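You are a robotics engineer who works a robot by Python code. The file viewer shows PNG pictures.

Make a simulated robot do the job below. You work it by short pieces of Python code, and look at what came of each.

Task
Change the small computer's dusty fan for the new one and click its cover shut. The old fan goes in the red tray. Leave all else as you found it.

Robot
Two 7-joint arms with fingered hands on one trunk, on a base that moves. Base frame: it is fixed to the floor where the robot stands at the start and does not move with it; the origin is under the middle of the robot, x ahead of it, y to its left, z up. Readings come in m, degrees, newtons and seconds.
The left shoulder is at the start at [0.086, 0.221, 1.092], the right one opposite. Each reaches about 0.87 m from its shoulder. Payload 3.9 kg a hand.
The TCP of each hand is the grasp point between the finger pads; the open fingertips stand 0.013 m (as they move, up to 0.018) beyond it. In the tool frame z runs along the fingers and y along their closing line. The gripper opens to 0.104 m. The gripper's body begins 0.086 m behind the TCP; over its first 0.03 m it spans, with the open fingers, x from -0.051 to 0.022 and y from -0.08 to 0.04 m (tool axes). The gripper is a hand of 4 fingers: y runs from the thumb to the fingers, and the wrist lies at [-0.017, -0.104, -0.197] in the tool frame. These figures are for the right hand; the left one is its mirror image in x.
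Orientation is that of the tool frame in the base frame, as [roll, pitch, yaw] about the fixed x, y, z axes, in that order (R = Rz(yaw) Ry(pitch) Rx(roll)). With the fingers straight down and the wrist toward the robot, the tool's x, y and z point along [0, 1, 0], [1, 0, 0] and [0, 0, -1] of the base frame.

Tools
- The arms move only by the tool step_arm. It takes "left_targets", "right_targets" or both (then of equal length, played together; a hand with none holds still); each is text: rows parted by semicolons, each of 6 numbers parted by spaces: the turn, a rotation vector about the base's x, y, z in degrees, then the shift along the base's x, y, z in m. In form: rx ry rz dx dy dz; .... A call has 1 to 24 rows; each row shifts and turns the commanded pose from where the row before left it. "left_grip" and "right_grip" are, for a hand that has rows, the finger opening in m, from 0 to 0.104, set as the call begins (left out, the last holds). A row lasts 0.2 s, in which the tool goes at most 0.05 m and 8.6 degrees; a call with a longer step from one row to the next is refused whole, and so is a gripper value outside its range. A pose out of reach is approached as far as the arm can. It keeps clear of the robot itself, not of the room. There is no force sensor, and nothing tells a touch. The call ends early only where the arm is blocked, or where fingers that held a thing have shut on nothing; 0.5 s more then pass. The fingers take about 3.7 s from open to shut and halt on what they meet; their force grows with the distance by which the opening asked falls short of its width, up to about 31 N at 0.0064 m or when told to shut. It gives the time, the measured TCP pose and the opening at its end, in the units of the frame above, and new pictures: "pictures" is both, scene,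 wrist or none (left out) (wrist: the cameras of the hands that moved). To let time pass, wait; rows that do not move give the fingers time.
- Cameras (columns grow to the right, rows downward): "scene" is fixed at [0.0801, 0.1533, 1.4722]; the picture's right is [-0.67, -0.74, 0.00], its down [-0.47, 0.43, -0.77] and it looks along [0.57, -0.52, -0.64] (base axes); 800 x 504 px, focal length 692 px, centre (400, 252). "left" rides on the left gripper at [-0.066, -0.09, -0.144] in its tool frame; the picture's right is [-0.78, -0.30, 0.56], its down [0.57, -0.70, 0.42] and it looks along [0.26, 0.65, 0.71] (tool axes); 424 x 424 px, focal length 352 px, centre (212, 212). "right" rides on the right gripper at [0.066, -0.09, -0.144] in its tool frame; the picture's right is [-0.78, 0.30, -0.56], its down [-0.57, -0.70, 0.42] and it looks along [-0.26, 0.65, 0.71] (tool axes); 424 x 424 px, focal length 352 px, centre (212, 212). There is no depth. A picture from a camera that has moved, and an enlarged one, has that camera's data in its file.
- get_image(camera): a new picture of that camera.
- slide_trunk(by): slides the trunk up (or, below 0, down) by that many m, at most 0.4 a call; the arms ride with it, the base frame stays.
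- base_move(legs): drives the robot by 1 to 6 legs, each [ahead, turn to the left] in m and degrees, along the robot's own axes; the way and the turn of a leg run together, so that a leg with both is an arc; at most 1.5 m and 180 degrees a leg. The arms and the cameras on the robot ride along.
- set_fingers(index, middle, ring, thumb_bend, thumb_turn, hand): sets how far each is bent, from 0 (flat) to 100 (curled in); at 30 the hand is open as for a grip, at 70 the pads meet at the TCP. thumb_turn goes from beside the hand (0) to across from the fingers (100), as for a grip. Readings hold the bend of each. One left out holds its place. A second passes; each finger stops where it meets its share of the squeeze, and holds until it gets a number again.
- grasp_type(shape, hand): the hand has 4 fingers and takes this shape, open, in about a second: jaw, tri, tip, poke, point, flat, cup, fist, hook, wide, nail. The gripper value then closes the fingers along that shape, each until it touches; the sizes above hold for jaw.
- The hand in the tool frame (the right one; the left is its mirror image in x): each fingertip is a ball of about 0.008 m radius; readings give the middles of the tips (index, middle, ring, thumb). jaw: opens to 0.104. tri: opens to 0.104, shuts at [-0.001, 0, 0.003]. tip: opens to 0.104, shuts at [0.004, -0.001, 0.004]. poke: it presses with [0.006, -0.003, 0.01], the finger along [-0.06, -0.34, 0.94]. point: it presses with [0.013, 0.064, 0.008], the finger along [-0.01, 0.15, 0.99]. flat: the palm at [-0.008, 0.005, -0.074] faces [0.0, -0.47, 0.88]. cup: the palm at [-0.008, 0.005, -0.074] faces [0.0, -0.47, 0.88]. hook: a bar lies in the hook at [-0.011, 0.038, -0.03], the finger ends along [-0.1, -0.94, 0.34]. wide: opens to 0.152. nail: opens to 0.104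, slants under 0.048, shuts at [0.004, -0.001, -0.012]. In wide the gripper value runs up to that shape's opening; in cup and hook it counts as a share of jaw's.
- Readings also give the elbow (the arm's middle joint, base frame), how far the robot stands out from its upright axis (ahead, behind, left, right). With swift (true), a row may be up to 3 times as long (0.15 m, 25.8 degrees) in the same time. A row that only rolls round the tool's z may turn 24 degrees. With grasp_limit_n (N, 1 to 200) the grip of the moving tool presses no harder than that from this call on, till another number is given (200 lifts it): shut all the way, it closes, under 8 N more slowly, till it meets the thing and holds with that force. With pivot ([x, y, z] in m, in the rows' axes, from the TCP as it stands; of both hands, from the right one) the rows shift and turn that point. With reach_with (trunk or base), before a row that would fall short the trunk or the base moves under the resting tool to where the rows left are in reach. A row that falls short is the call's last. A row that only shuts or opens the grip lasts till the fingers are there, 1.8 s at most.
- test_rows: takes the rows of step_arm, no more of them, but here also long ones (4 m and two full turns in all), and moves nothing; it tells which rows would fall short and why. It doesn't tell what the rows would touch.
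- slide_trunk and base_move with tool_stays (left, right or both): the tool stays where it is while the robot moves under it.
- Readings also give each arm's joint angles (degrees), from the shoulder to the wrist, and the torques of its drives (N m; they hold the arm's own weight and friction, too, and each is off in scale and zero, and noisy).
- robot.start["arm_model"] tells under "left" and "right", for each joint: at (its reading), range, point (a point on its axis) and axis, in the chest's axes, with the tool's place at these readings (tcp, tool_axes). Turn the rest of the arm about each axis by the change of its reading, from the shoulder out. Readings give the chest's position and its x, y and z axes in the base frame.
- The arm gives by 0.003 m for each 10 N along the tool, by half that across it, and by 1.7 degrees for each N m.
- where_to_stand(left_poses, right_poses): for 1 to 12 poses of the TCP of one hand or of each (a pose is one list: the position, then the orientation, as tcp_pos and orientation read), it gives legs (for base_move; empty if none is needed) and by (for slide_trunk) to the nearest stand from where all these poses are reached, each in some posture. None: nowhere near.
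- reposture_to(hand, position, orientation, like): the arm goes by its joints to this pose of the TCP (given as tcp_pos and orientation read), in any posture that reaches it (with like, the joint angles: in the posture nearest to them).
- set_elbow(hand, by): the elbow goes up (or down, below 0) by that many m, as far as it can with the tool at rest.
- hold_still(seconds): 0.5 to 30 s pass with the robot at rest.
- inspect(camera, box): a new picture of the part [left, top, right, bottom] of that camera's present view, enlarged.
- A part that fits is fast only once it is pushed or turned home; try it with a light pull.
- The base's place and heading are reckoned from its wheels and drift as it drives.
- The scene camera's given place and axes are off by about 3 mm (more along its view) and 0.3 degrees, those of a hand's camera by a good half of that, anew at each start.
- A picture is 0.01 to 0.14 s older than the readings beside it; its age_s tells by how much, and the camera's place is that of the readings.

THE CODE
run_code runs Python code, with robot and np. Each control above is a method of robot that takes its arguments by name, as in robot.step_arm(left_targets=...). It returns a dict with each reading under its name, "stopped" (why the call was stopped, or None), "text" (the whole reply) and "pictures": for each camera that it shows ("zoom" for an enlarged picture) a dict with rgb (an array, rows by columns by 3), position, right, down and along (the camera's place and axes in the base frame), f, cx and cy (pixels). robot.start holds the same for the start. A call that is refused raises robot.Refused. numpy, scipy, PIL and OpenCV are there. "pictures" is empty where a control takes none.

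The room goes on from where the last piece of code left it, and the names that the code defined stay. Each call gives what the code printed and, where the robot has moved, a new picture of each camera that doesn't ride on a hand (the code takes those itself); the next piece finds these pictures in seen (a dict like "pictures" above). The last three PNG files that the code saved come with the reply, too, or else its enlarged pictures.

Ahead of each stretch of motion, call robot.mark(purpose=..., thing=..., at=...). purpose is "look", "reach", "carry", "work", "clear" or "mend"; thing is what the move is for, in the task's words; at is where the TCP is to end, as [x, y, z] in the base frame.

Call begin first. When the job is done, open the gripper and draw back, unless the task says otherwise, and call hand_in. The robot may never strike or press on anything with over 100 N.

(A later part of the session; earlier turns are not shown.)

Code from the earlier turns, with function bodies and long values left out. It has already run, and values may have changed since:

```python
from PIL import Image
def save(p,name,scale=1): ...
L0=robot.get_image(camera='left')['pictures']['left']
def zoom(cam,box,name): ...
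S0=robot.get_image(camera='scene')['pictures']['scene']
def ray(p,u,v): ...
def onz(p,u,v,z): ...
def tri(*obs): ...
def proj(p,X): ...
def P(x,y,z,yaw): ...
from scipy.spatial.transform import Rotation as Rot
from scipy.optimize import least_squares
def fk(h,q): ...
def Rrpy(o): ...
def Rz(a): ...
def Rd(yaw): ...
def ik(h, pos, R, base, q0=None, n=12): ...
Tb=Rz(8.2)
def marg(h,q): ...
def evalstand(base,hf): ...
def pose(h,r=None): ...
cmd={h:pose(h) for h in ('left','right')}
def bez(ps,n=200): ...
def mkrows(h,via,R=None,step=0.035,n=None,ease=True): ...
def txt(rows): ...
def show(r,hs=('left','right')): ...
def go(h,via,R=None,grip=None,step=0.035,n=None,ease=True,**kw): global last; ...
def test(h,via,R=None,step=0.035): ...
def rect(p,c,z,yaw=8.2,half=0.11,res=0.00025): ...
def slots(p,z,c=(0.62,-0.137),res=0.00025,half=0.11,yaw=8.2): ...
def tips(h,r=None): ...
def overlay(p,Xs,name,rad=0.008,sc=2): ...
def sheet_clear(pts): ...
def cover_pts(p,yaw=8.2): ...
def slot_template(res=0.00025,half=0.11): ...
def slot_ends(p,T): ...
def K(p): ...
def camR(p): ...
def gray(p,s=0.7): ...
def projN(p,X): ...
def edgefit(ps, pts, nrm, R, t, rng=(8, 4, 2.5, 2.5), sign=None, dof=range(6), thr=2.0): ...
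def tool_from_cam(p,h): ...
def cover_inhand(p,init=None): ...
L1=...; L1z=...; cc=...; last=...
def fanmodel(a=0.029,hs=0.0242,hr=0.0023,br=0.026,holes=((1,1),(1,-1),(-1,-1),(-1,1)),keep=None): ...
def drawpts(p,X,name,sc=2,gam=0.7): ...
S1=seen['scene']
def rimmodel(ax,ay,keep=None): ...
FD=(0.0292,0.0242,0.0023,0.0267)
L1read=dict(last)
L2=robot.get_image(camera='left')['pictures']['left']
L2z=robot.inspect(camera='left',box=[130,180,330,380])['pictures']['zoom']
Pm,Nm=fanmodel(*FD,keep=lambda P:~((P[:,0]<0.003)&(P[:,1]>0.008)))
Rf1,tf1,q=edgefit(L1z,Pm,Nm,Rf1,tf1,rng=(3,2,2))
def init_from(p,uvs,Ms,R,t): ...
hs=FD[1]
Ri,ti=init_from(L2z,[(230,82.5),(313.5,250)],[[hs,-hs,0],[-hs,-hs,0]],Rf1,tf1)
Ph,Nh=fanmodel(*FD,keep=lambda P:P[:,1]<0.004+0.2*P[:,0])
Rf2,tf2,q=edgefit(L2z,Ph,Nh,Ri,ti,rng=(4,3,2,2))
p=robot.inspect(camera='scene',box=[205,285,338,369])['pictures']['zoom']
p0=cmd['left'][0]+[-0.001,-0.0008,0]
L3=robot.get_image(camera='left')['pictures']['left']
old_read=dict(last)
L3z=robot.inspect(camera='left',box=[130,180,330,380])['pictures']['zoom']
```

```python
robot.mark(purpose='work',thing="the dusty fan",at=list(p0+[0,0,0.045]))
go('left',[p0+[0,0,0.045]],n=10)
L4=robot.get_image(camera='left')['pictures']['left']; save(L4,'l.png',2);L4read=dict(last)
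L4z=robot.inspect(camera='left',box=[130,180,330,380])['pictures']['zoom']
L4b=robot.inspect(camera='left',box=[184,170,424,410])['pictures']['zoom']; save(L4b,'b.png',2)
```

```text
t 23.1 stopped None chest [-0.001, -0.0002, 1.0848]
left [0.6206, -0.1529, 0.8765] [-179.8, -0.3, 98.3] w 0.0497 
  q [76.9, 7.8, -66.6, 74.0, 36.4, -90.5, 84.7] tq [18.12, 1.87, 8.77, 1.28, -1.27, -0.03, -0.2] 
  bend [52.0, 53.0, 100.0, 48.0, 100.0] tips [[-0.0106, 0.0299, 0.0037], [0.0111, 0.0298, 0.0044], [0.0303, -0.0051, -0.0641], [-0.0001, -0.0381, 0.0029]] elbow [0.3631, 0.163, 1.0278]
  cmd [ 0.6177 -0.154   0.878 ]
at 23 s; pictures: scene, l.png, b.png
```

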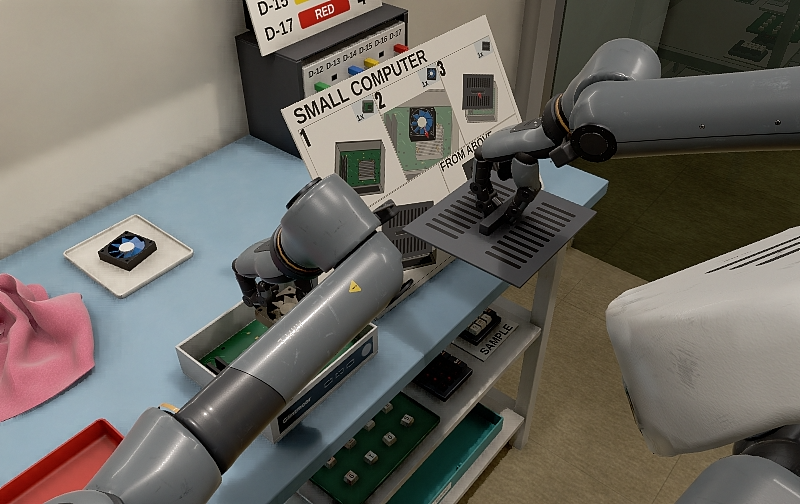

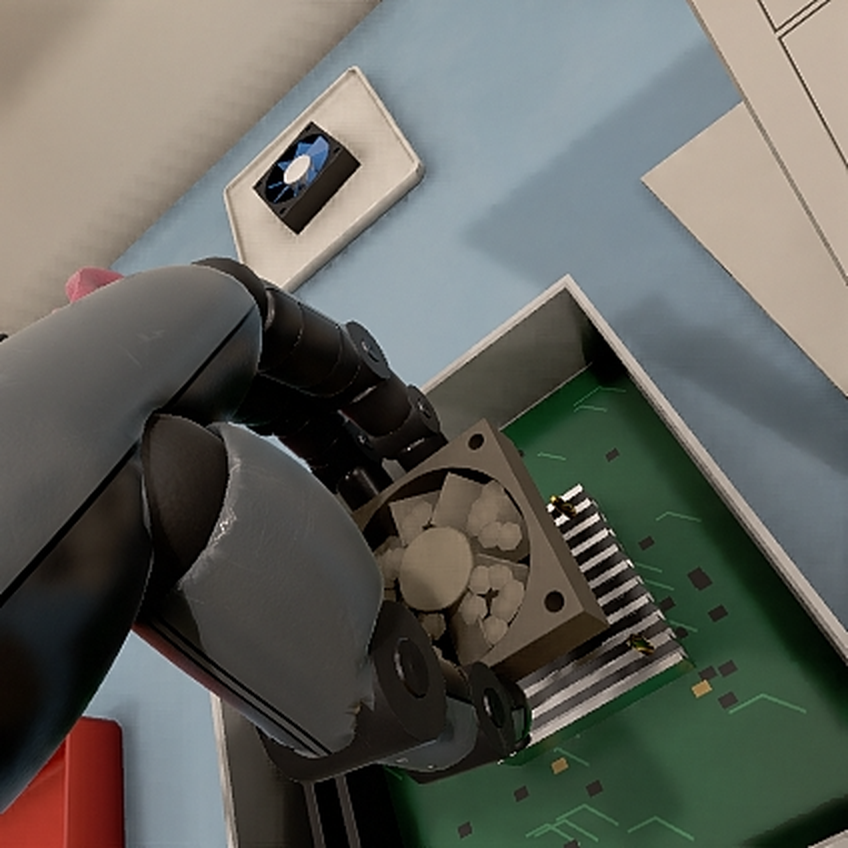

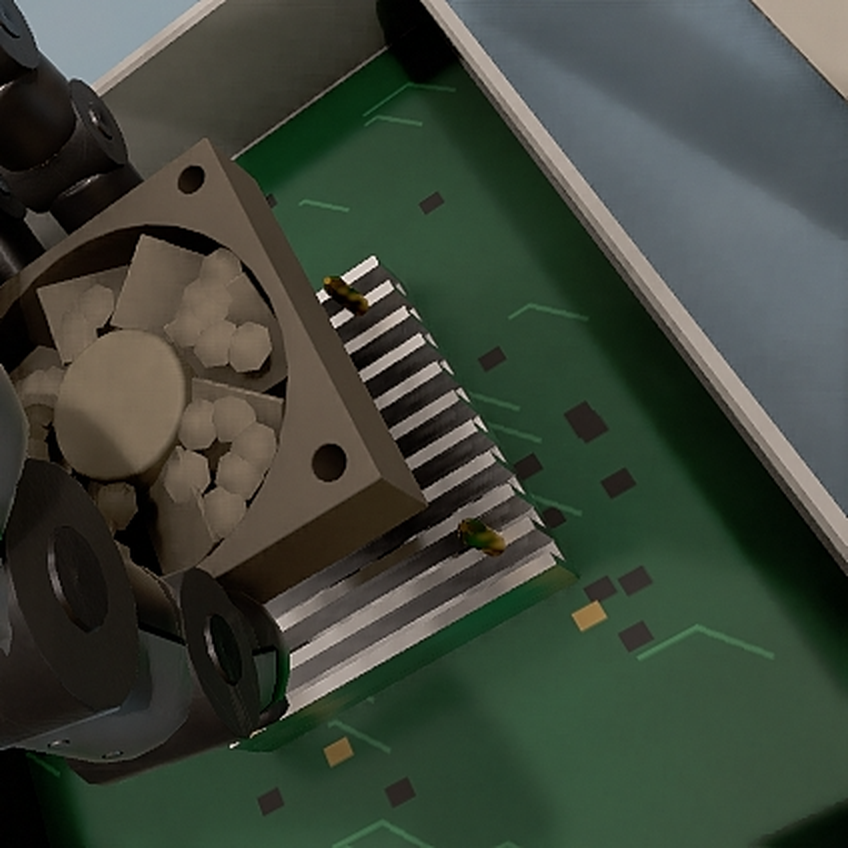

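```python
print(tri((seen['scene'],101,419),(L0,288.5,249),(L4,60,360)),tri((S0,172,483),(L0,382.5,359)))
zt=0.826
print([Tb.T@onz(L0,u/2,v/2,zt) for u,v in [(577,498),(765,718),(440,620),(580,845),(447,835)]])
print([Tb.T@onz(seen['scene'],u,v,zt) for u,v in [(101,419),(0,487)]])
Image.fromarray(np.hstack([rect(L0,(0.59,0.14),zt,8.2,half=0.16,res=0.0005),rect(S1,(0.59,0.14),zt,8.2,half=0.16,res=0.0005)])).save('a.png')
def inhand_fan(p,init,model=None,rng=(6,4,3,2,2),name=None):
    Rt,tt=tool_nom(p,'left');M=model or (Ph,Nh)
    R,t,q=edgefit(p,*M,Rt@init[0],Rt@init[1]+tt,rng=rng)
    if name: drawpts(p,M[0]@R.T+t,name)
    Ri=Rt.T@R;ti=Rt.T@(t-tt)
    print('fan in hand: rot',Rot.from_matrix(Rd(0)@Ri).as_rotvec(degrees=True).round(2),'t',Rd(0)@ti,q,'world',t,Rot.from_matrix(R).as_rotvec(degrees=True).round(2))
    return Ri,ti
prs=[(L0,robot.start),(L1,L1read),(L3,old_read),(L4,L4read)]
RcL=Rot.from_matrix([pose('left',r)[1].T@camR(p) for p,r in prs]).mean().as_matrix()
print([pose('left',r)[1].T@(p['position']-pose('left',r)[0]) for p,r in prs])
print([Rot.from_matrix(pose('left',r)[1].T@camR(p)@RcL.T).as_rotvec(degrees=True) for p,r in prs])
Mx=np.diag([-1,1,1.]);RC={'left':RcL,'right':Mx@RcL@Mx};TC={'left':np.array([-.066,-.09,-.144]),'right':np.array([.066,-.09,-.144])}
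def tool_nom(p,h):
    Rt=camR(p)@RC[h].T;return Rt,p['position']-Rt@TC[h]
Rt,tt=tool_nom(L2z,'left');f2=(Rt.T@Rf2,Rt.T@(tf2-tt))
Ph,Nh=fanmodel(*FD,keep=lambda P:P[:,1]<0.004+0.35*P[:,0])
inhand_fan(L2z,f2);f3=inhand_fan(L3z,f2);f4=inhand_fan(L4z,f3,name='b.png')
```

```text
(array([0.6688, 0.0758, 0.8114]), [0.0101, 0.0033, 0.0124]) (array([0.5356, 0.0555, 0.8316]), [0.002, 0.002])
[array([ 0.6667, -0.0193,  0.826 ]), array([ 0.5379, -0.0227,  0.826 ]), array([0.6641, 0.079 , 0.826 ]), array([0.5405, 0.0701, 0.826 ]), array([0.5756, 0.1252, 0.826 ])]
[array([ 0.6733, -0.0197,  0.826 ]), array([0.6774, 0.0953, 0.826 ])]
[array([-0.0664, -0.0883, -0.1442]), array([-0.0647, -0.0893, -0.1422]), array([-0.0653, -0.0883, -0.1417]), array([-0.065 , -0.09  , -0.1445])]
[array([ 0.1279, -0.0592, -0.1241]), array([-0.0507,  0.0472,  0.0644]), array([0.0237, 0.009 , 0.1331]), array([-0.1009,  0.003 , -0.0734])]
fan in hand: rot [-0.21  0.24  0.63] t [-0.0019 -0.0017  0.0033] (0.15, 107) world [ 0.6199 -0.1547  0.8339] [0.08 0.46 8.81]
fan in hand: rot [0.51 0.28 0.51] t [-0.0025 -0.0012  0.0039] (0.14, 108) world [ 0.6195 -0.1545  0.8343] [0.79 0.47 8.77]
fan in hand: rot [0.28 0.25 0.42] t [-0.0029 -0.0011  0.0038] (0.24, 108) world [ 0.6179 -0.1533  0.881 ] [0.56 0.39 8.79]
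at 23 s; pictures: a.png, b.png
```

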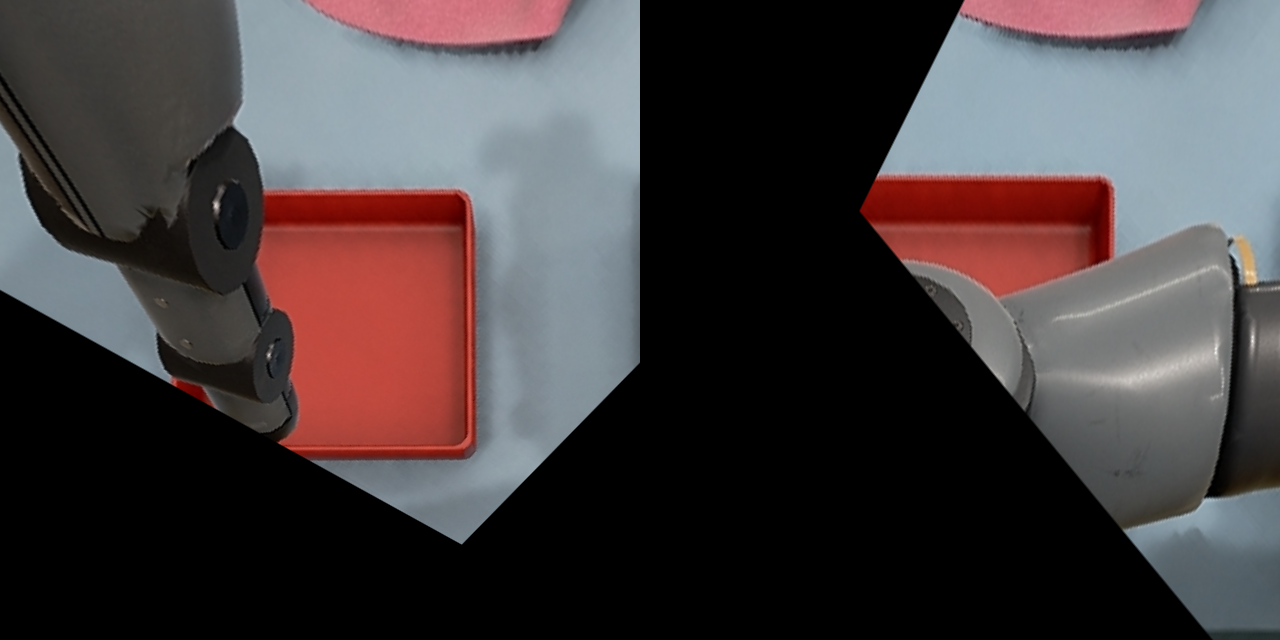

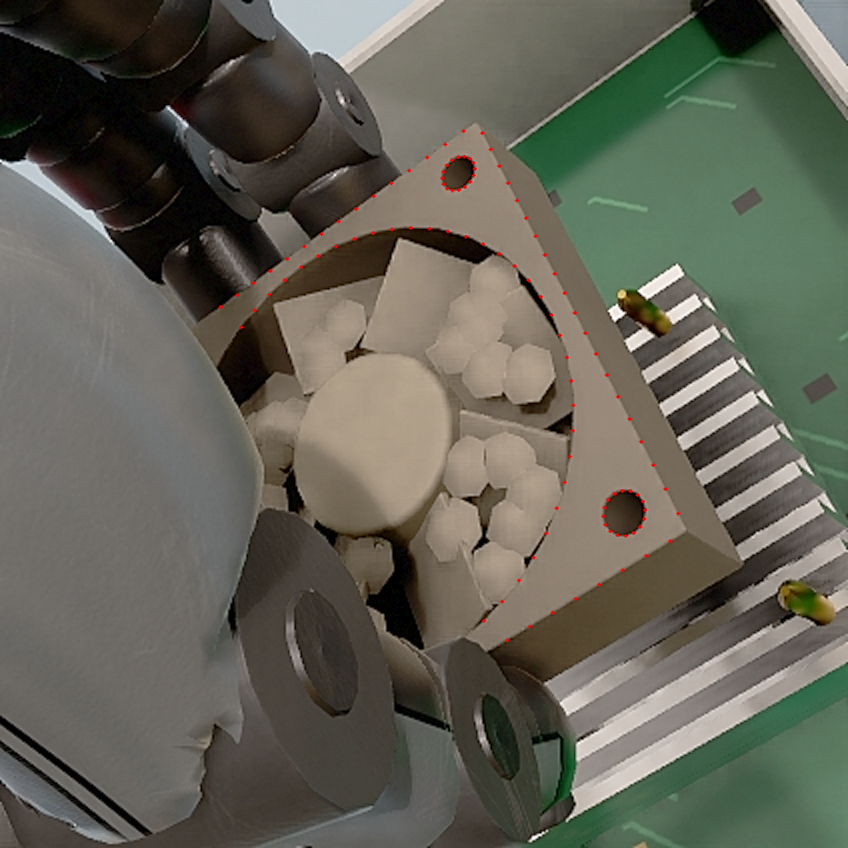

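```python
via=[[0.615,-0.13,0.92],[0.586,0.13,0.925],[0.584,0.138,0.85]]
rows,_=mkrows('left',via,None);t=robot.test_rows(left_targets=txt(rows)+'; 0 0 0 0 0 -0.036')['text'];print(len(rows),t)
if 'every row' in t:
    robot.mark(purpose='carry',thing="the dusty fan",at=[0.586,0.139,0.815])
    go('left',via)
    L5=robot.get_image(camera='left')['pictures']['left']; save(L5,'l.png',2)
    bare_fan=zoom('scene',[225,295,358,379],'b.png')
    bare_all=robot.inspect(camera='scene',box=[160,255,400,455])['pictures']['zoom']
    Rt,tt=tool_nom(L5,'left');print(tt)
    Image.fromarray(np.hstack([rect(L0,(0.59,0.14),0.826,8.2,half=0.1,res=0.0003),rect(L5,(0.59,0.14),0.826,8.2,half=0.1,res=0.0003)])).save('a.png')
```

```text
12 every row is in reach
left fingertips at the last pose, as now bent (base frame): [[0.616, 0.134, 0.81], [0.614, 0.155, 0.81], [0.576, 0.168, 0.878], [0.548, 0.134, 0.812]]
t 25.9 stopped None chest [-0.001, -0.0002, 1.0849]
left [0.5865, 0.1399, 0.8498] [-179.8, 0.0, 98.6] w 0.0501 
  q [47.4, 55.7, -53.5, 118.9, 35.4, -84.6, 75.4] tq [15.1, 4.28, 9.82, 2.14, -1.31, 0.09, -0.14] 
  bend [52.0, 53.0, 100.0, 48.0, 99.0] tips [[-0.0106, 0.0299, 0.0037], [0.0114, 0.0294, 0.0037], [0.0303, -0.0051, -0.0641], [-0.0002, -0.0377, 0.0033]] elbow [0.2736, 0.418, 0.9953]
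  cmd [0.584 0.138 0.85 ]
[0.588  0.1404 0.8479]
at 26 s; pictures: scene, l.png, b.png, a.png
```

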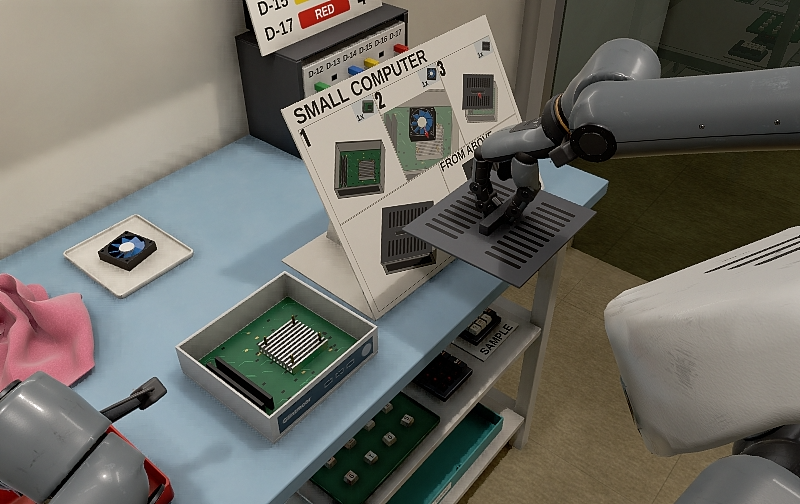

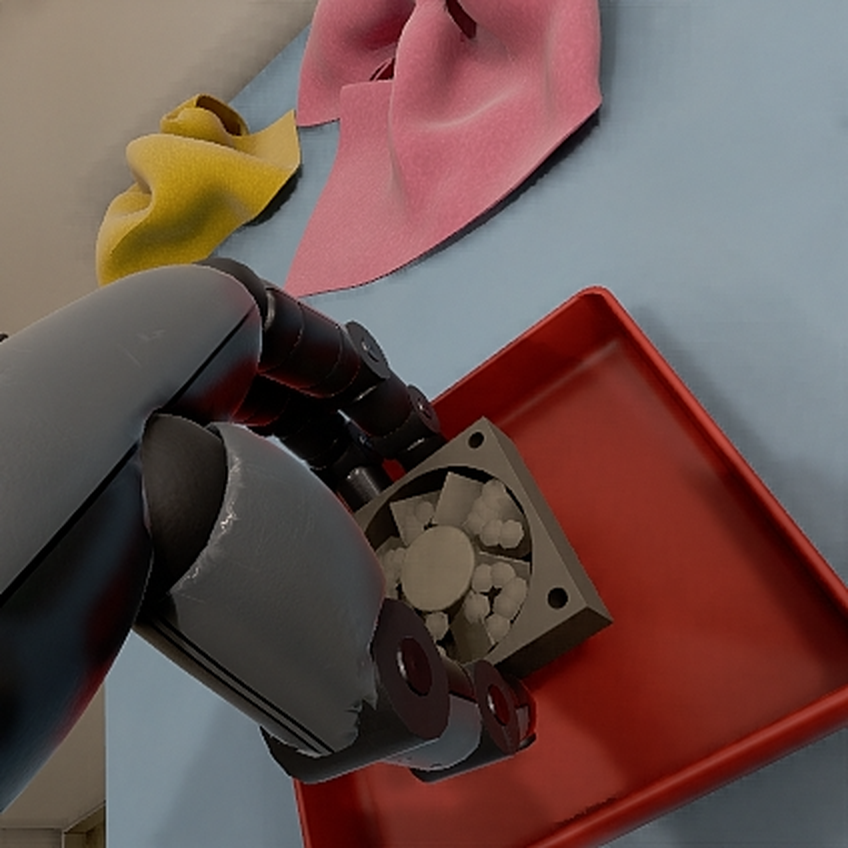

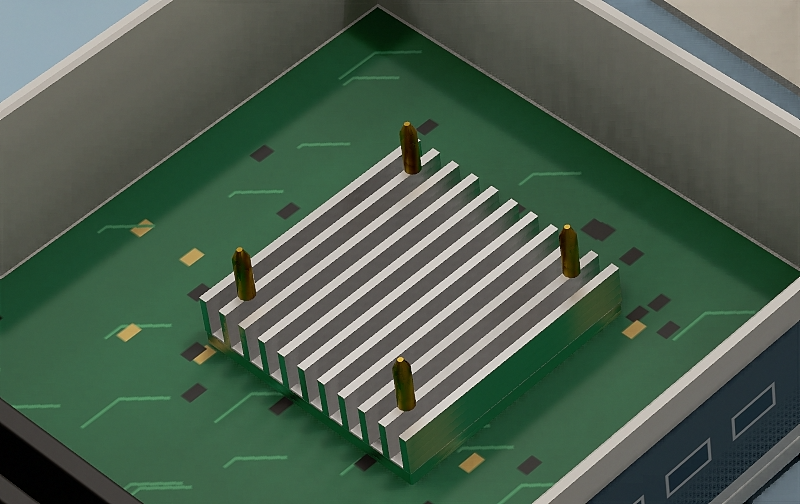

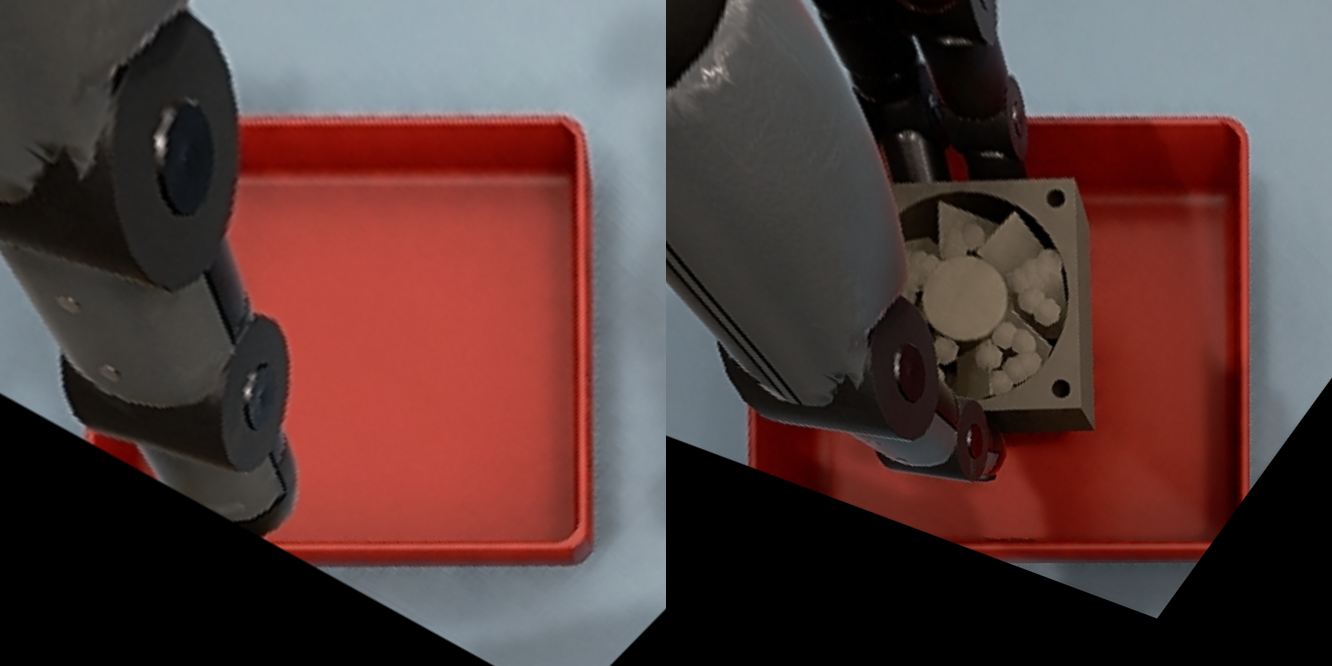

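```python
go('left',[[0.5835,0.138,0.8145]],n=5)
p=robot.get_image(camera='left')['pictures']['left']; save(p,'a.png',2)
robot.mark(purpose='clear',thing="the dusty fan",at=[0.586,0.139,0.815])
go('left',[[0.5835,0.138,0.8145]],grip=0.067,n=1)
L6=robot.get_image(camera='left')['pictures']['left']; save(L6,'l.png',2)
cc=cover_inhand(robot.get_image(camera='right')['pictures']['right'],cc)
```

```text
t 27.2 stopped None chest [0.0006, -0.0015, 1.0837]
left [0.5843, 0.1389, 0.8169] [180.0, 0.1, 98.6] w 0.0496 
  q [44.6, 54.6, -55.8, 117.3, 31.0, -81.6, 76.5] tq [14.05, 4.01, 8.36, 1.79, -0.86, 0.2, -0.24] 
  bend [53.0, 53.0, 100.0, 48.0, 100.0] tips [[-0.0106, 0.0299, 0.0037], [0.0114, 0.0294, 0.0037], [0.0303, -0.0051, -0.0641], [0.0011, -0.0382, 0.0027]] elbow [0.2692, 0.4187, 0.9805]
  cmd [0.5835 0.138  0.8145]
t 28.7 stopped None chest [0.0006, -0.0016, 1.0836]
left [0.5839, 0.1386, 0.8165] [180.0, 0.0, 98.6] w 0.0702 
  q [44.6, 54.6, -55.8, 117.3, 31.0, -81.7, 76.5] tq [13.75, 3.96, 8.57, 1.68, -0.84, 0.01, -0.18] 
  bend [43.0, 42.0, 95.0, 44.0, 99.0] tips [[-0.0107, 0.0435, 0.0041], [0.0109, 0.0444, 0.0025], [0.0306, -0.0066, -0.0544], [0.001, -0.0424, 0.0032]] elbow [0.2692, 0.4187, 0.9805]
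  cmd [0.5835 0.138  0.8145]
cover in hand: rot(xyz, hand level frame) [-0.39  1.11 -0.32] t [ 0.0025 -0.004  -0.0158] (0.24, 225) world [ 0.5121 -0.412   0.9462] [-0.37  0.98  8.21]
at 29 s; pictures: scene, a.png, l.png
```

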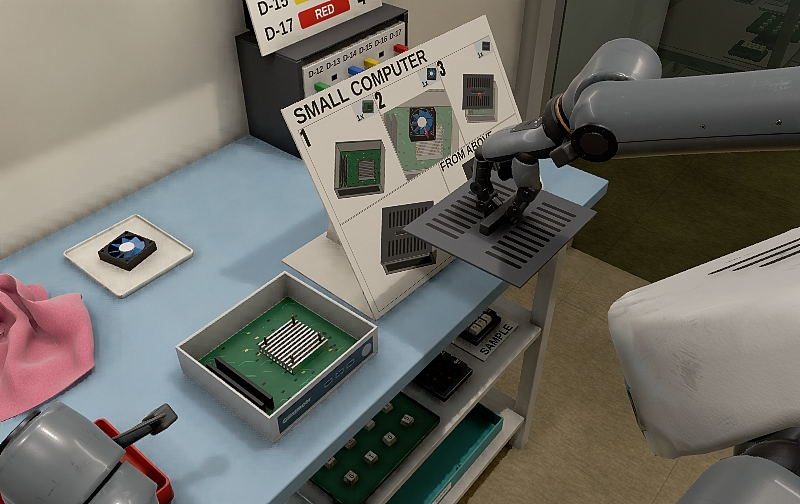

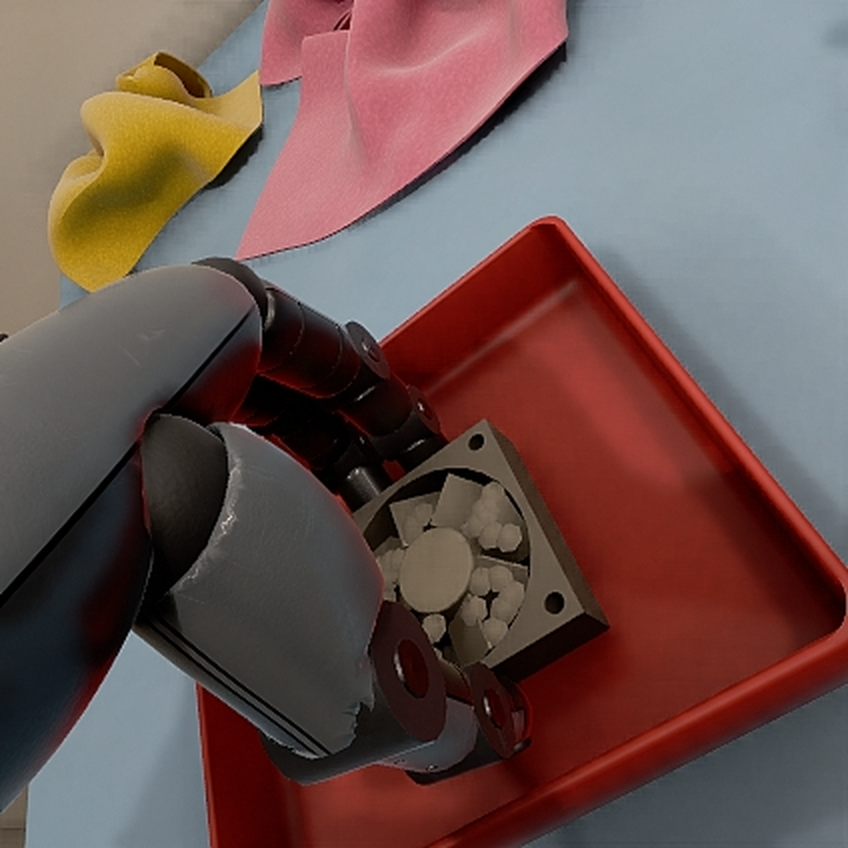

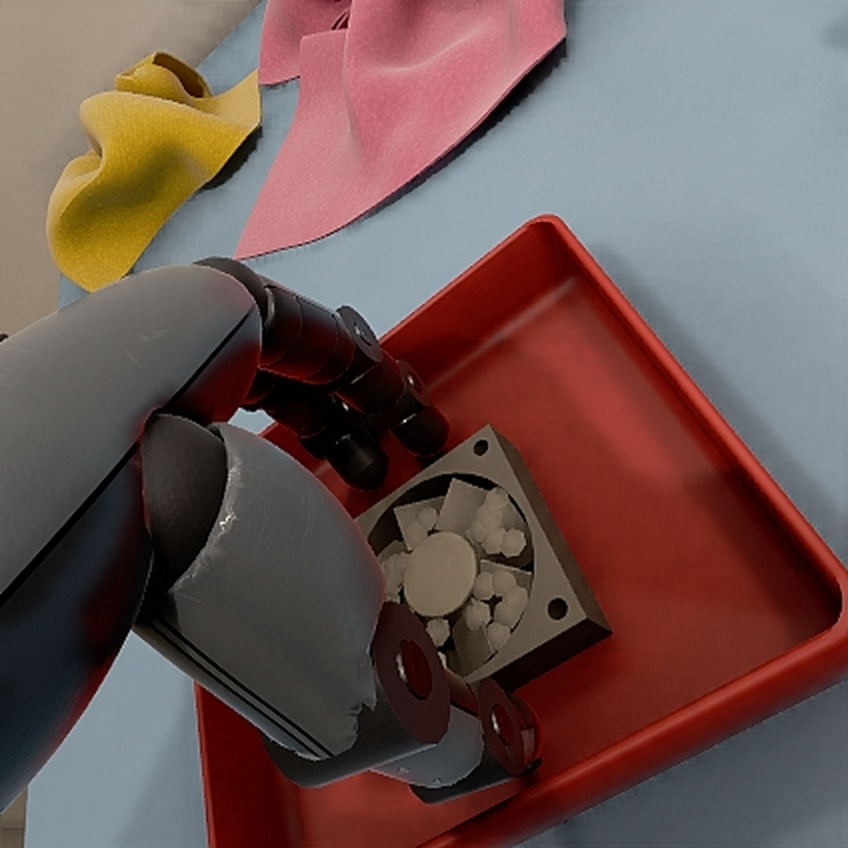

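```python
L6z=robot.inspect(camera='left',box=[130,180,330,380])['pictures']['zoom']
Rt,tt=tool_nom(L6,'left');Ri,ti=init_from(L6,[(481/2,447/2),(557/2,608.5/2)],[[hs,-hs,0],[-hs,-hs,0]],Rt@f4[0],Rt@f4[1]+tt)
f6=inhand_fan(L6z,(Rt.T@Ri,Rt.T@(ti-tt)))
base=[0.155*np.sin(np.radians(15))/np.radians(15),-0.155*(1-np.cos(np.radians(15)))/np.radians(15),-15,1.084]
print(base,ik('left',[.947,-.085,.818],Rd(20),base,[78,29,-80,56,51,-72,87],n=1))
print('cover to sheet',min(sheet_clear(cover_pts(Rz(-15*s)@cmd['right'][0]+[base[0]*s,base[1]*s*s,0],8.2-15*s)) for s in np.linspace(0,1,11)))
via=[[0.582,0.138,0.88],[0.585,0.138,0.91],[0.70,0.14,0.91]]
rows,_=mkrows('left',via,Rd(30),n=10)
# keep the turn for the part above the tray's rim
w=np.array([0,0,0,.5,1,1.3,1.3,1.3,1,.5]);rows[:,:3]=np.outer(w/w.sum(),rows[:,:3].sum(0));print(np.cumsum(rows,0))
t=robot.test_rows(left_targets=txt(rows))['text'];print(t)
if 'every row' in t:
    robot.mark(purpose='clear',thing="the dusty fan",at=via[-1])
    last=robot.step_arm(left_targets=txt(rows));cmd['left']=(np.array(via[-1]),Rd(30));show(last)
    L7=robot.get_image(camera='left')['pictures']['left']; save(L7,'l.png',2)
```

```text
fan in hand: rot [ 0.26  0.33 -0.06] t [-0.0036 -0.0007  0.0019] (0.23, 107) world [0.5819 0.1385 0.8155] [0.18 0.43 8.48]
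[np.float64(0.15323546906713223), np.float64(-0.020173832221664086), -15, 1.084] (np.float64(0.0), array([ 77.,  26., -78.,  51.,  49., -71.,  84.]), array([0.58, 0.13, 1.05]), array([ 0.84, -0.1 ,  1.01]))
cover to sheet 0.0511852577741488
[[-0.      0.      0.     -0.0002  0.      0.0104]
 [-0.      0.      0.     -0.      0.      0.026 ]
 [-0.      0.      0.      0.0019  0.      0.0455]
 [-0.      0.      1.5507  0.0097  0.0002  0.0661]
 [-0.      0.      4.6522  0.027   0.0005  0.0817]
 [-0.      0.      8.6841  0.0491  0.0008  0.0897]
 [-0.      0.     12.7159  0.071   0.0012  0.0933]
 [-0.      0.     16.7478  0.0905  0.0015  0.0949]
 [-0.      0.     19.8493  0.1061  0.0018  0.0954]
 [-0.      0.     21.4     0.1165  0.002   0.0955]]
every row is in reach
left fingertips at the last pose, as now bent (base frame): [[0.744, 0.153, 0.906], [0.735, 0.173, 0.907], [0.68, 0.164, 0.964], [0.665, 0.12, 0.908]]
t 31.2 stopped None chest [0.0009, -0.0002, 1.0847]
left [0.7009, 0.1416, 0.9115] [-179.8, -0.1, 119.9] w 0.0662 
  q [66.4, 39.7, -55.1, 86.6, 38.7, -93.8, 81.0] tq [18.53, 5.25, 9.28, 1.58, -1.37, 0.17, -0.11] 
  bend [44.0, 45.0, 95.0, 45.0, 100.0] tips [[-0.0099, 0.0411, 0.0042], [0.0106, 0.0406, 0.0038], [0.0306, -0.0066, -0.0544], [0.001, -0.0424, 0.0032]] elbow [0.3492, 0.3332, 1.0325]
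right [0.5092, -0.4083, 0.9605] [179.9, -0.2, 98.4] w 0.0094 
  q [26.8, 125.7, -32.5, 124.0, 107.2, -34.8, 17.4] tq [9.69, 10.93, 8.9, -4.69, -0.81, 0.78, 0.18] 
  bend [68.0, 68.0, 100.0, 65.0, 100.0] tips [[0.0081, 0.0112, 0.0047], [-0.0108, 0.0117, 0.0027], [-0.029, -0.0054, -0.0638], [-0.0003, -0.0124, 0.0019]] elbow [0.0666, -0.4674, 1.245]
at 31 s; pictures: scene, l.png
```

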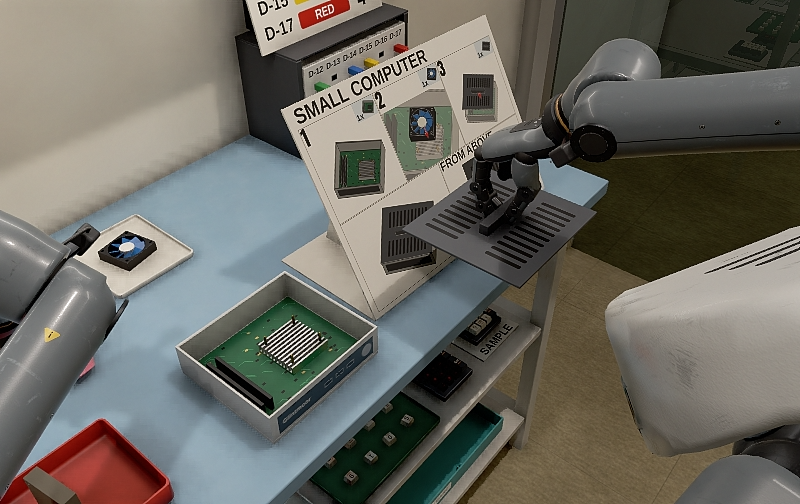

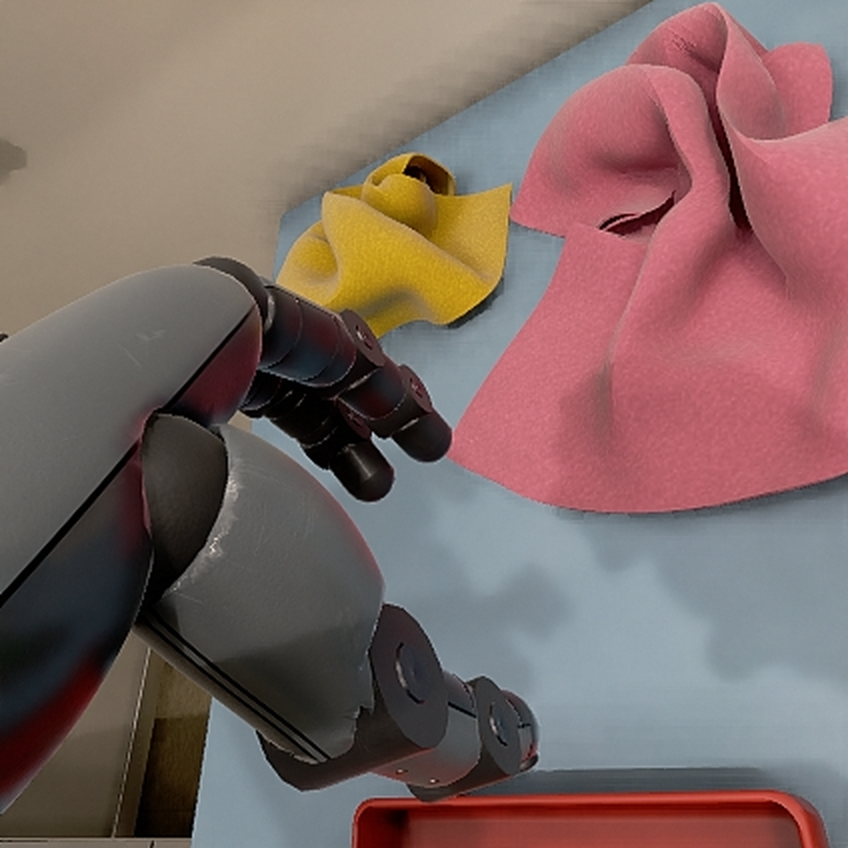

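```python
zt_=zoom('scene',[0,410,150,504],'a.png')
z_=zoom('left',[170,300,424,424],'b.png')
```

```text
at 31 s; pictures: a.png, b.png
```

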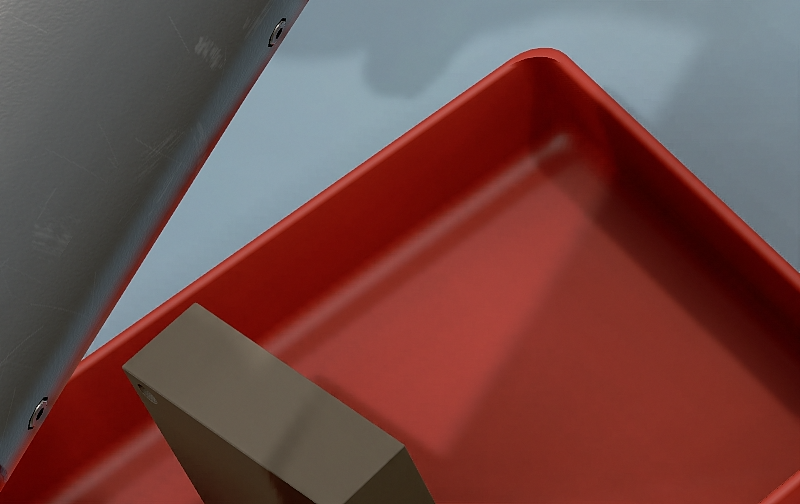

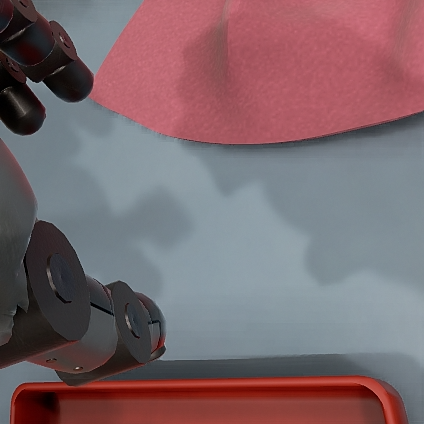

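```python
for z in (0.85,0.861,0.87):
    C=np.array([onz(zt_,*uv,z) for uv in [(123,368),(195,303),(404,446)]]);print(z,C@Tb,np.linalg.norm(np.diff(C,axis=0),axis=1))
C=np.array([onz(zt_,*uv,0.861) for uv in [(123,368),(195,303),(404,446)]])
print('vertical edges would go to',proj(zt_,C[0]-[0,0,0.045]),proj(zt_,C[2]-[0,0,0.02]),'seen (203,504),(436,504)')
print('tray corner now',Tb.T@onz(zt_,543,46,0.83),Tb.T@onz(zt_,80,360,0.83), 'near right',Tb.T@onz(seen['scene'],170,482,0.83))
d=np.abs(seen['scene']['rgb'].astype(int)-S1['rgb']).astype('u1')
Image.fromarray(np.vstack([np.hstack([S1['rgb'][400:,:200],seen['scene']['rgb'][400:,:200]]),np.hstack([S0['rgb'][400:,:200],d[400:,:200]])])).resize((1200,624),Image.LANCZOS).save('a.png')
```

```text
0.85 [[0.6474 0.0775 0.85  ]
 [0.6502 0.0615 0.85  ]
 [0.5912 0.0524 0.85  ]] [0.0162 0.0597]
0.861 [[0.6377 0.0786 0.861 ]
 [0.6405 0.0629 0.861 ]
 [0.5826 0.054  0.861 ]] [0.0159 0.0586]
0.87 [[0.6298 0.0795 0.87  ]
 [0.6326 0.0641 0.87  ]
 [0.5755 0.0553 0.87  ]] [0.0157 0.0578]
vertical edges would go to [202.8324 498.7233] [435.6044 504.9752] seen (203,504),(436,504)
tray corner now [ 0.6701 -0.0199  0.83  ] [0.6732 0.0799 0.83  ] near right [ 0.543  -0.0197  0.83  ]
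at 31 s; pictures: a.png
```

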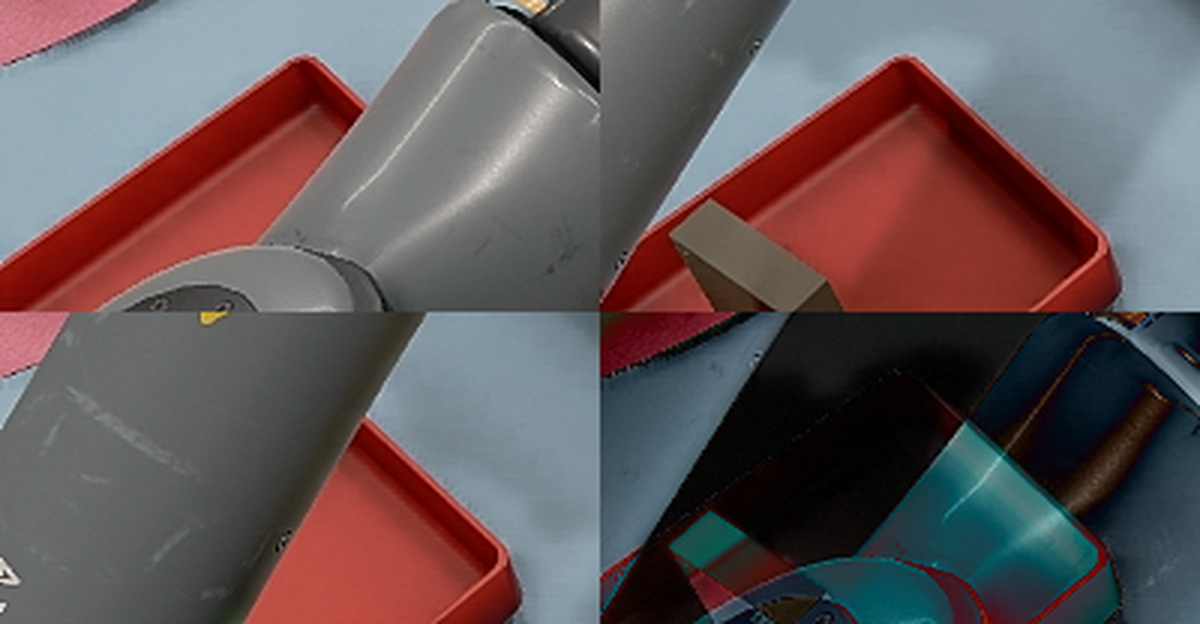

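```python
via=[[0.65,0.185,0.915],[0.618,0.202,0.905],[0.6175,0.2005,0.856]]
rows,_=mkrows('left',via,None,0.025);t=robot.test_rows(left_targets=txt(rows)+'; 0 0 0 0.01 -0.034 0')['text'];print(len(rows),t)
if 'every row' in t:
    robot.mark(purpose='mend',thing="the old fan",at=[0.628,0.167,0.856])
    go('left',via,step=0.025)
    L8=robot.get_image(camera='left')['pictures']['left']; save(L8,'l.png',2)
```

```text
8 every row is in reach
left fingertips at the last pose, as now bent (base frame): [[0.669, 0.18, 0.852], [0.659, 0.198, 0.852], [0.608, 0.19, 0.911], [0.592, 0.147, 0.854]]
t 33.1 stopped None chest [0.0009, -0.0, 1.0851]
left [0.6196, 0.202, 0.8575] [-179.8, -0.1, 119.9] w 0.0662 
  q [49.1, 54.9, -51.4, 110.6, 35.3, -93.3, 86.3] tq [15.59, 5.78, 9.88, 1.74, -1.3, -0.01, -0.18] 
  bend [44.0, 45.0, 95.0, 45.0, 100.0] tips [[-0.0099, 0.0411, 0.0042], [0.0106, 0.0406, 0.0038], [0.0306, -0.0066, -0.0544], [0.001, -0.0424, 0.0032]] elbow [0.2816, 0.4161, 0.9989]
  cmd [0.6175 0.2005 0.856 ]
at 33 s; pictures: scene, l.png
```

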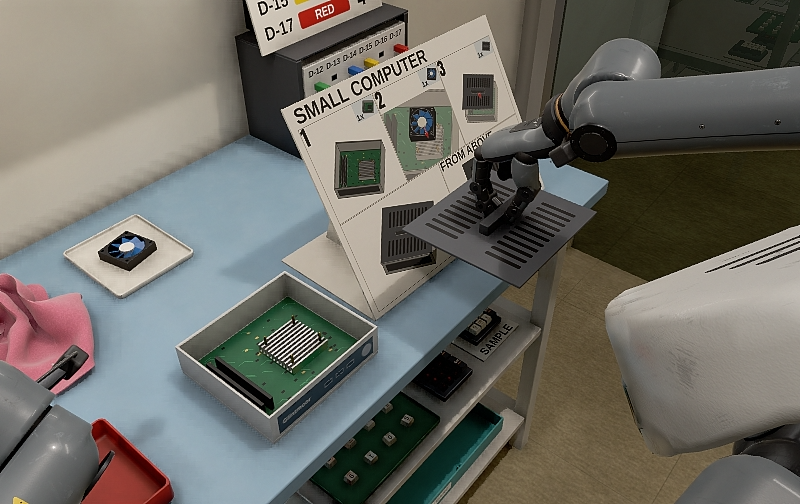

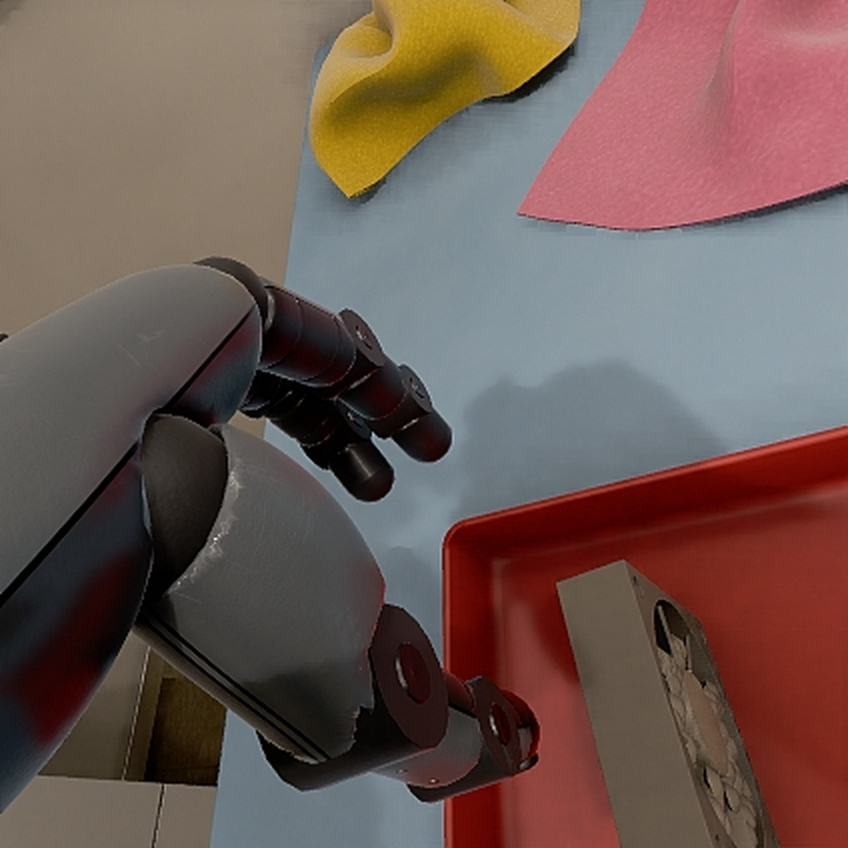

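```python
go('left',[[0.628,0.166,0.856]],n=8)
L9=robot.get_image(camera='left')['pictures']['left']; save(L9,'l.png',2)
```

```text
t 35.0 stopped None chest [0.0008, -0.0002, 1.0851]
left [0.6293, 0.167, 0.8562] [-179.8, -0.1, 119.9] w 0.0662 
  q [52.5, 48.8, -53.7, 106.4, 33.8, -95.4, 87.6] tq [16.85, 4.75, 9.49, 1.92, -1.4, 0.01, -0.13] 
  bend [44.0, 45.0, 95.0, 45.0, 100.0] tips [[-0.0099, 0.0411, 0.0042], [0.0106, 0.0406, 0.0038], [0.0306, -0.0066, -0.0544], [0.001, -0.0424, 0.0032]] elbow [0.3023, 0.387, 0.9923]
  cmd [0.628 0.166 0.856]
at 35 s; pictures: scene, l.png
```

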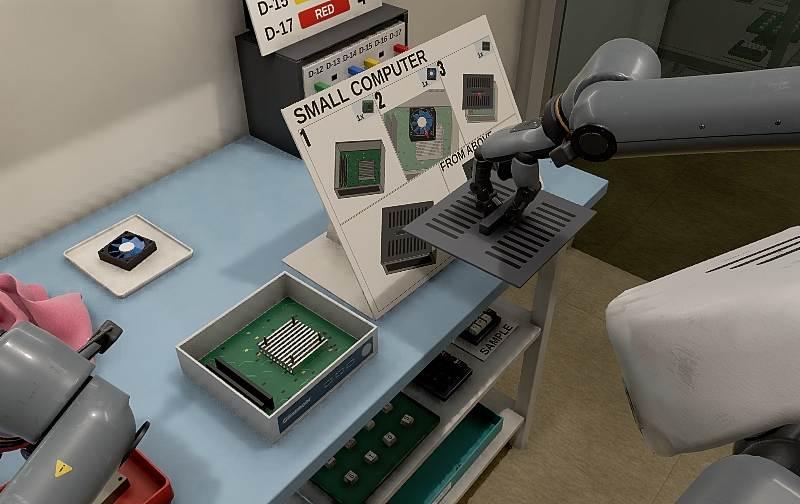

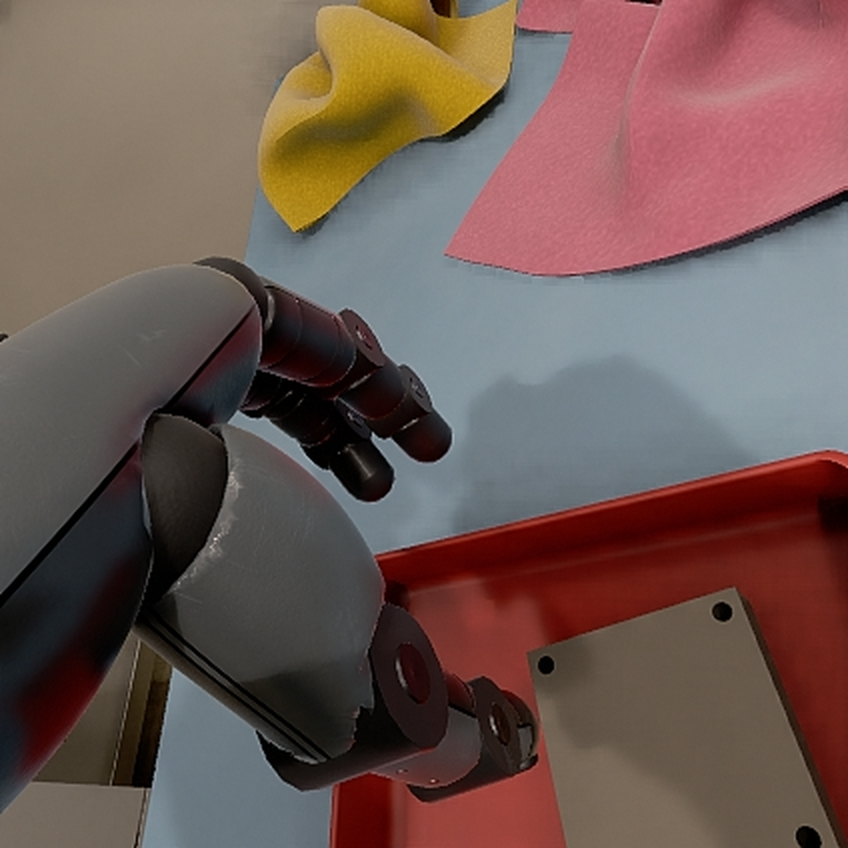

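```python
print('cloth',tri((L7,355,2.5),(L0,197,96)),tri((L7,375,70),(L0,220,122)))
robot.mark(purpose='reach',thing="the new fan",at=[0.945,-0.085,0.818])
go('left',[[0.65,0.16,0.915],[0.72,0.14,0.915]],Rd(34),grip=0.082)
S_pre=robot.get_image(camera='scene')['pictures']['scene']
pre_box=robot.inspect(camera='scene',box=[160,255,400,455])['pictures']['zoom']
pre_tray=zoom('scene',[0,410,180,504],'a.png')
R_pre=robot.get_image(camera='right')['pictures']['right'];pre_read=dict(last)
last=robot.base_move(legs=[[0.158,-15]]);show(last);print(last['robot x, y, heading'])
cmd={h:pose(h) for h in ('left','right')}
L10=robot.get_image(camera='left')['pictures']['left']; save(L10,'l.png',2)
cc=cover_inhand(robot.get_image(camera='right')['pictures']['right'],cc)
```

```text
cloth (array([0.918 , 0.074 , 0.8739]), [0.0006, 0.0006]) (array([0.8703, 0.0685, 0.8498]), [0.0007, 0.0007])
t 36.6 stopped None chest [0.0008, -0.0002, 1.0851]
left [0.7215, 0.1428, 0.9183] [-180.0, 0.0, 124.1] w 0.0819 
  q [69.1, 36.4, -55.5, 79.3, 38.1, -94.1, 82.0] tq [19.3, 5.05, 8.92, 1.52, -1.34, 0.19, -0.12] 
  bend [38.0, 39.0, 95.0, 39.0, 99.0] tips [[-0.0109, 0.0481, 0.0043], [0.0112, 0.0485, 0.0043], [0.0306, -0.0066, -0.0544], [0.0005, -0.0502, 0.0027]] elbow [0.361, 0.3146, 1.0405]
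  cmd [0.72  0.14  0.915]
t 38.6 stopped None chest [0.1541, -0.0194, 1.0845]
left [0.8875, -0.0714, 0.9167] [-179.9, 0.0, 108.8] w 0.0819 
  q [69.1, 36.2, -55.5, 79.2, 38.1, -94.0, 82.0] tq [19.86, 4.75, 8.9, 1.48, -1.28, 0.12, -0.17] 
  bend [38.0, 39.0, 95.0, 39.0, 99.0] tips [[-0.0109, 0.0481, 0.0043], [0.0112, 0.0485, 0.0043], [0.0306, -0.0066, -0.0544], [0.0005, -0.0502, 0.0027]] elbow [0.5833, 0.1871, 1.0363]
right [0.537, -0.5472, 0.9621] [179.9, -0.2, 83.2] w 0.0092 
  q [26.7, 125.6, -32.5, 124.0, 107.2, -34.8, 17.5] tq [9.55, 11.15, 8.6, -4.25, -0.95, 0.95, 0.25] 
  bend [67.0, 68.0, 100.0, 65.0, 100.0] tips [[0.0081, 0.0112, 0.0047], [-0.0108, 0.0117, 0.0027], [-0.029, -0.0054, -0.0638], [-0.0003, -0.0124, 0.0019]] elbow [0.0961, -0.4878, 1.2451]
[0.1534, -0.0187, -15.1]
cover in hand: rot(xyz, hand level frame) [-0.71  1.3  -0.69] t [ 0.0025 -0.004  -0.0159] (0.25, 226) world [ 0.5393 -0.5524  0.9464] [-0.54  1.23 -7.39]
at 39 s; pictures: scene, a.png, l.png
```

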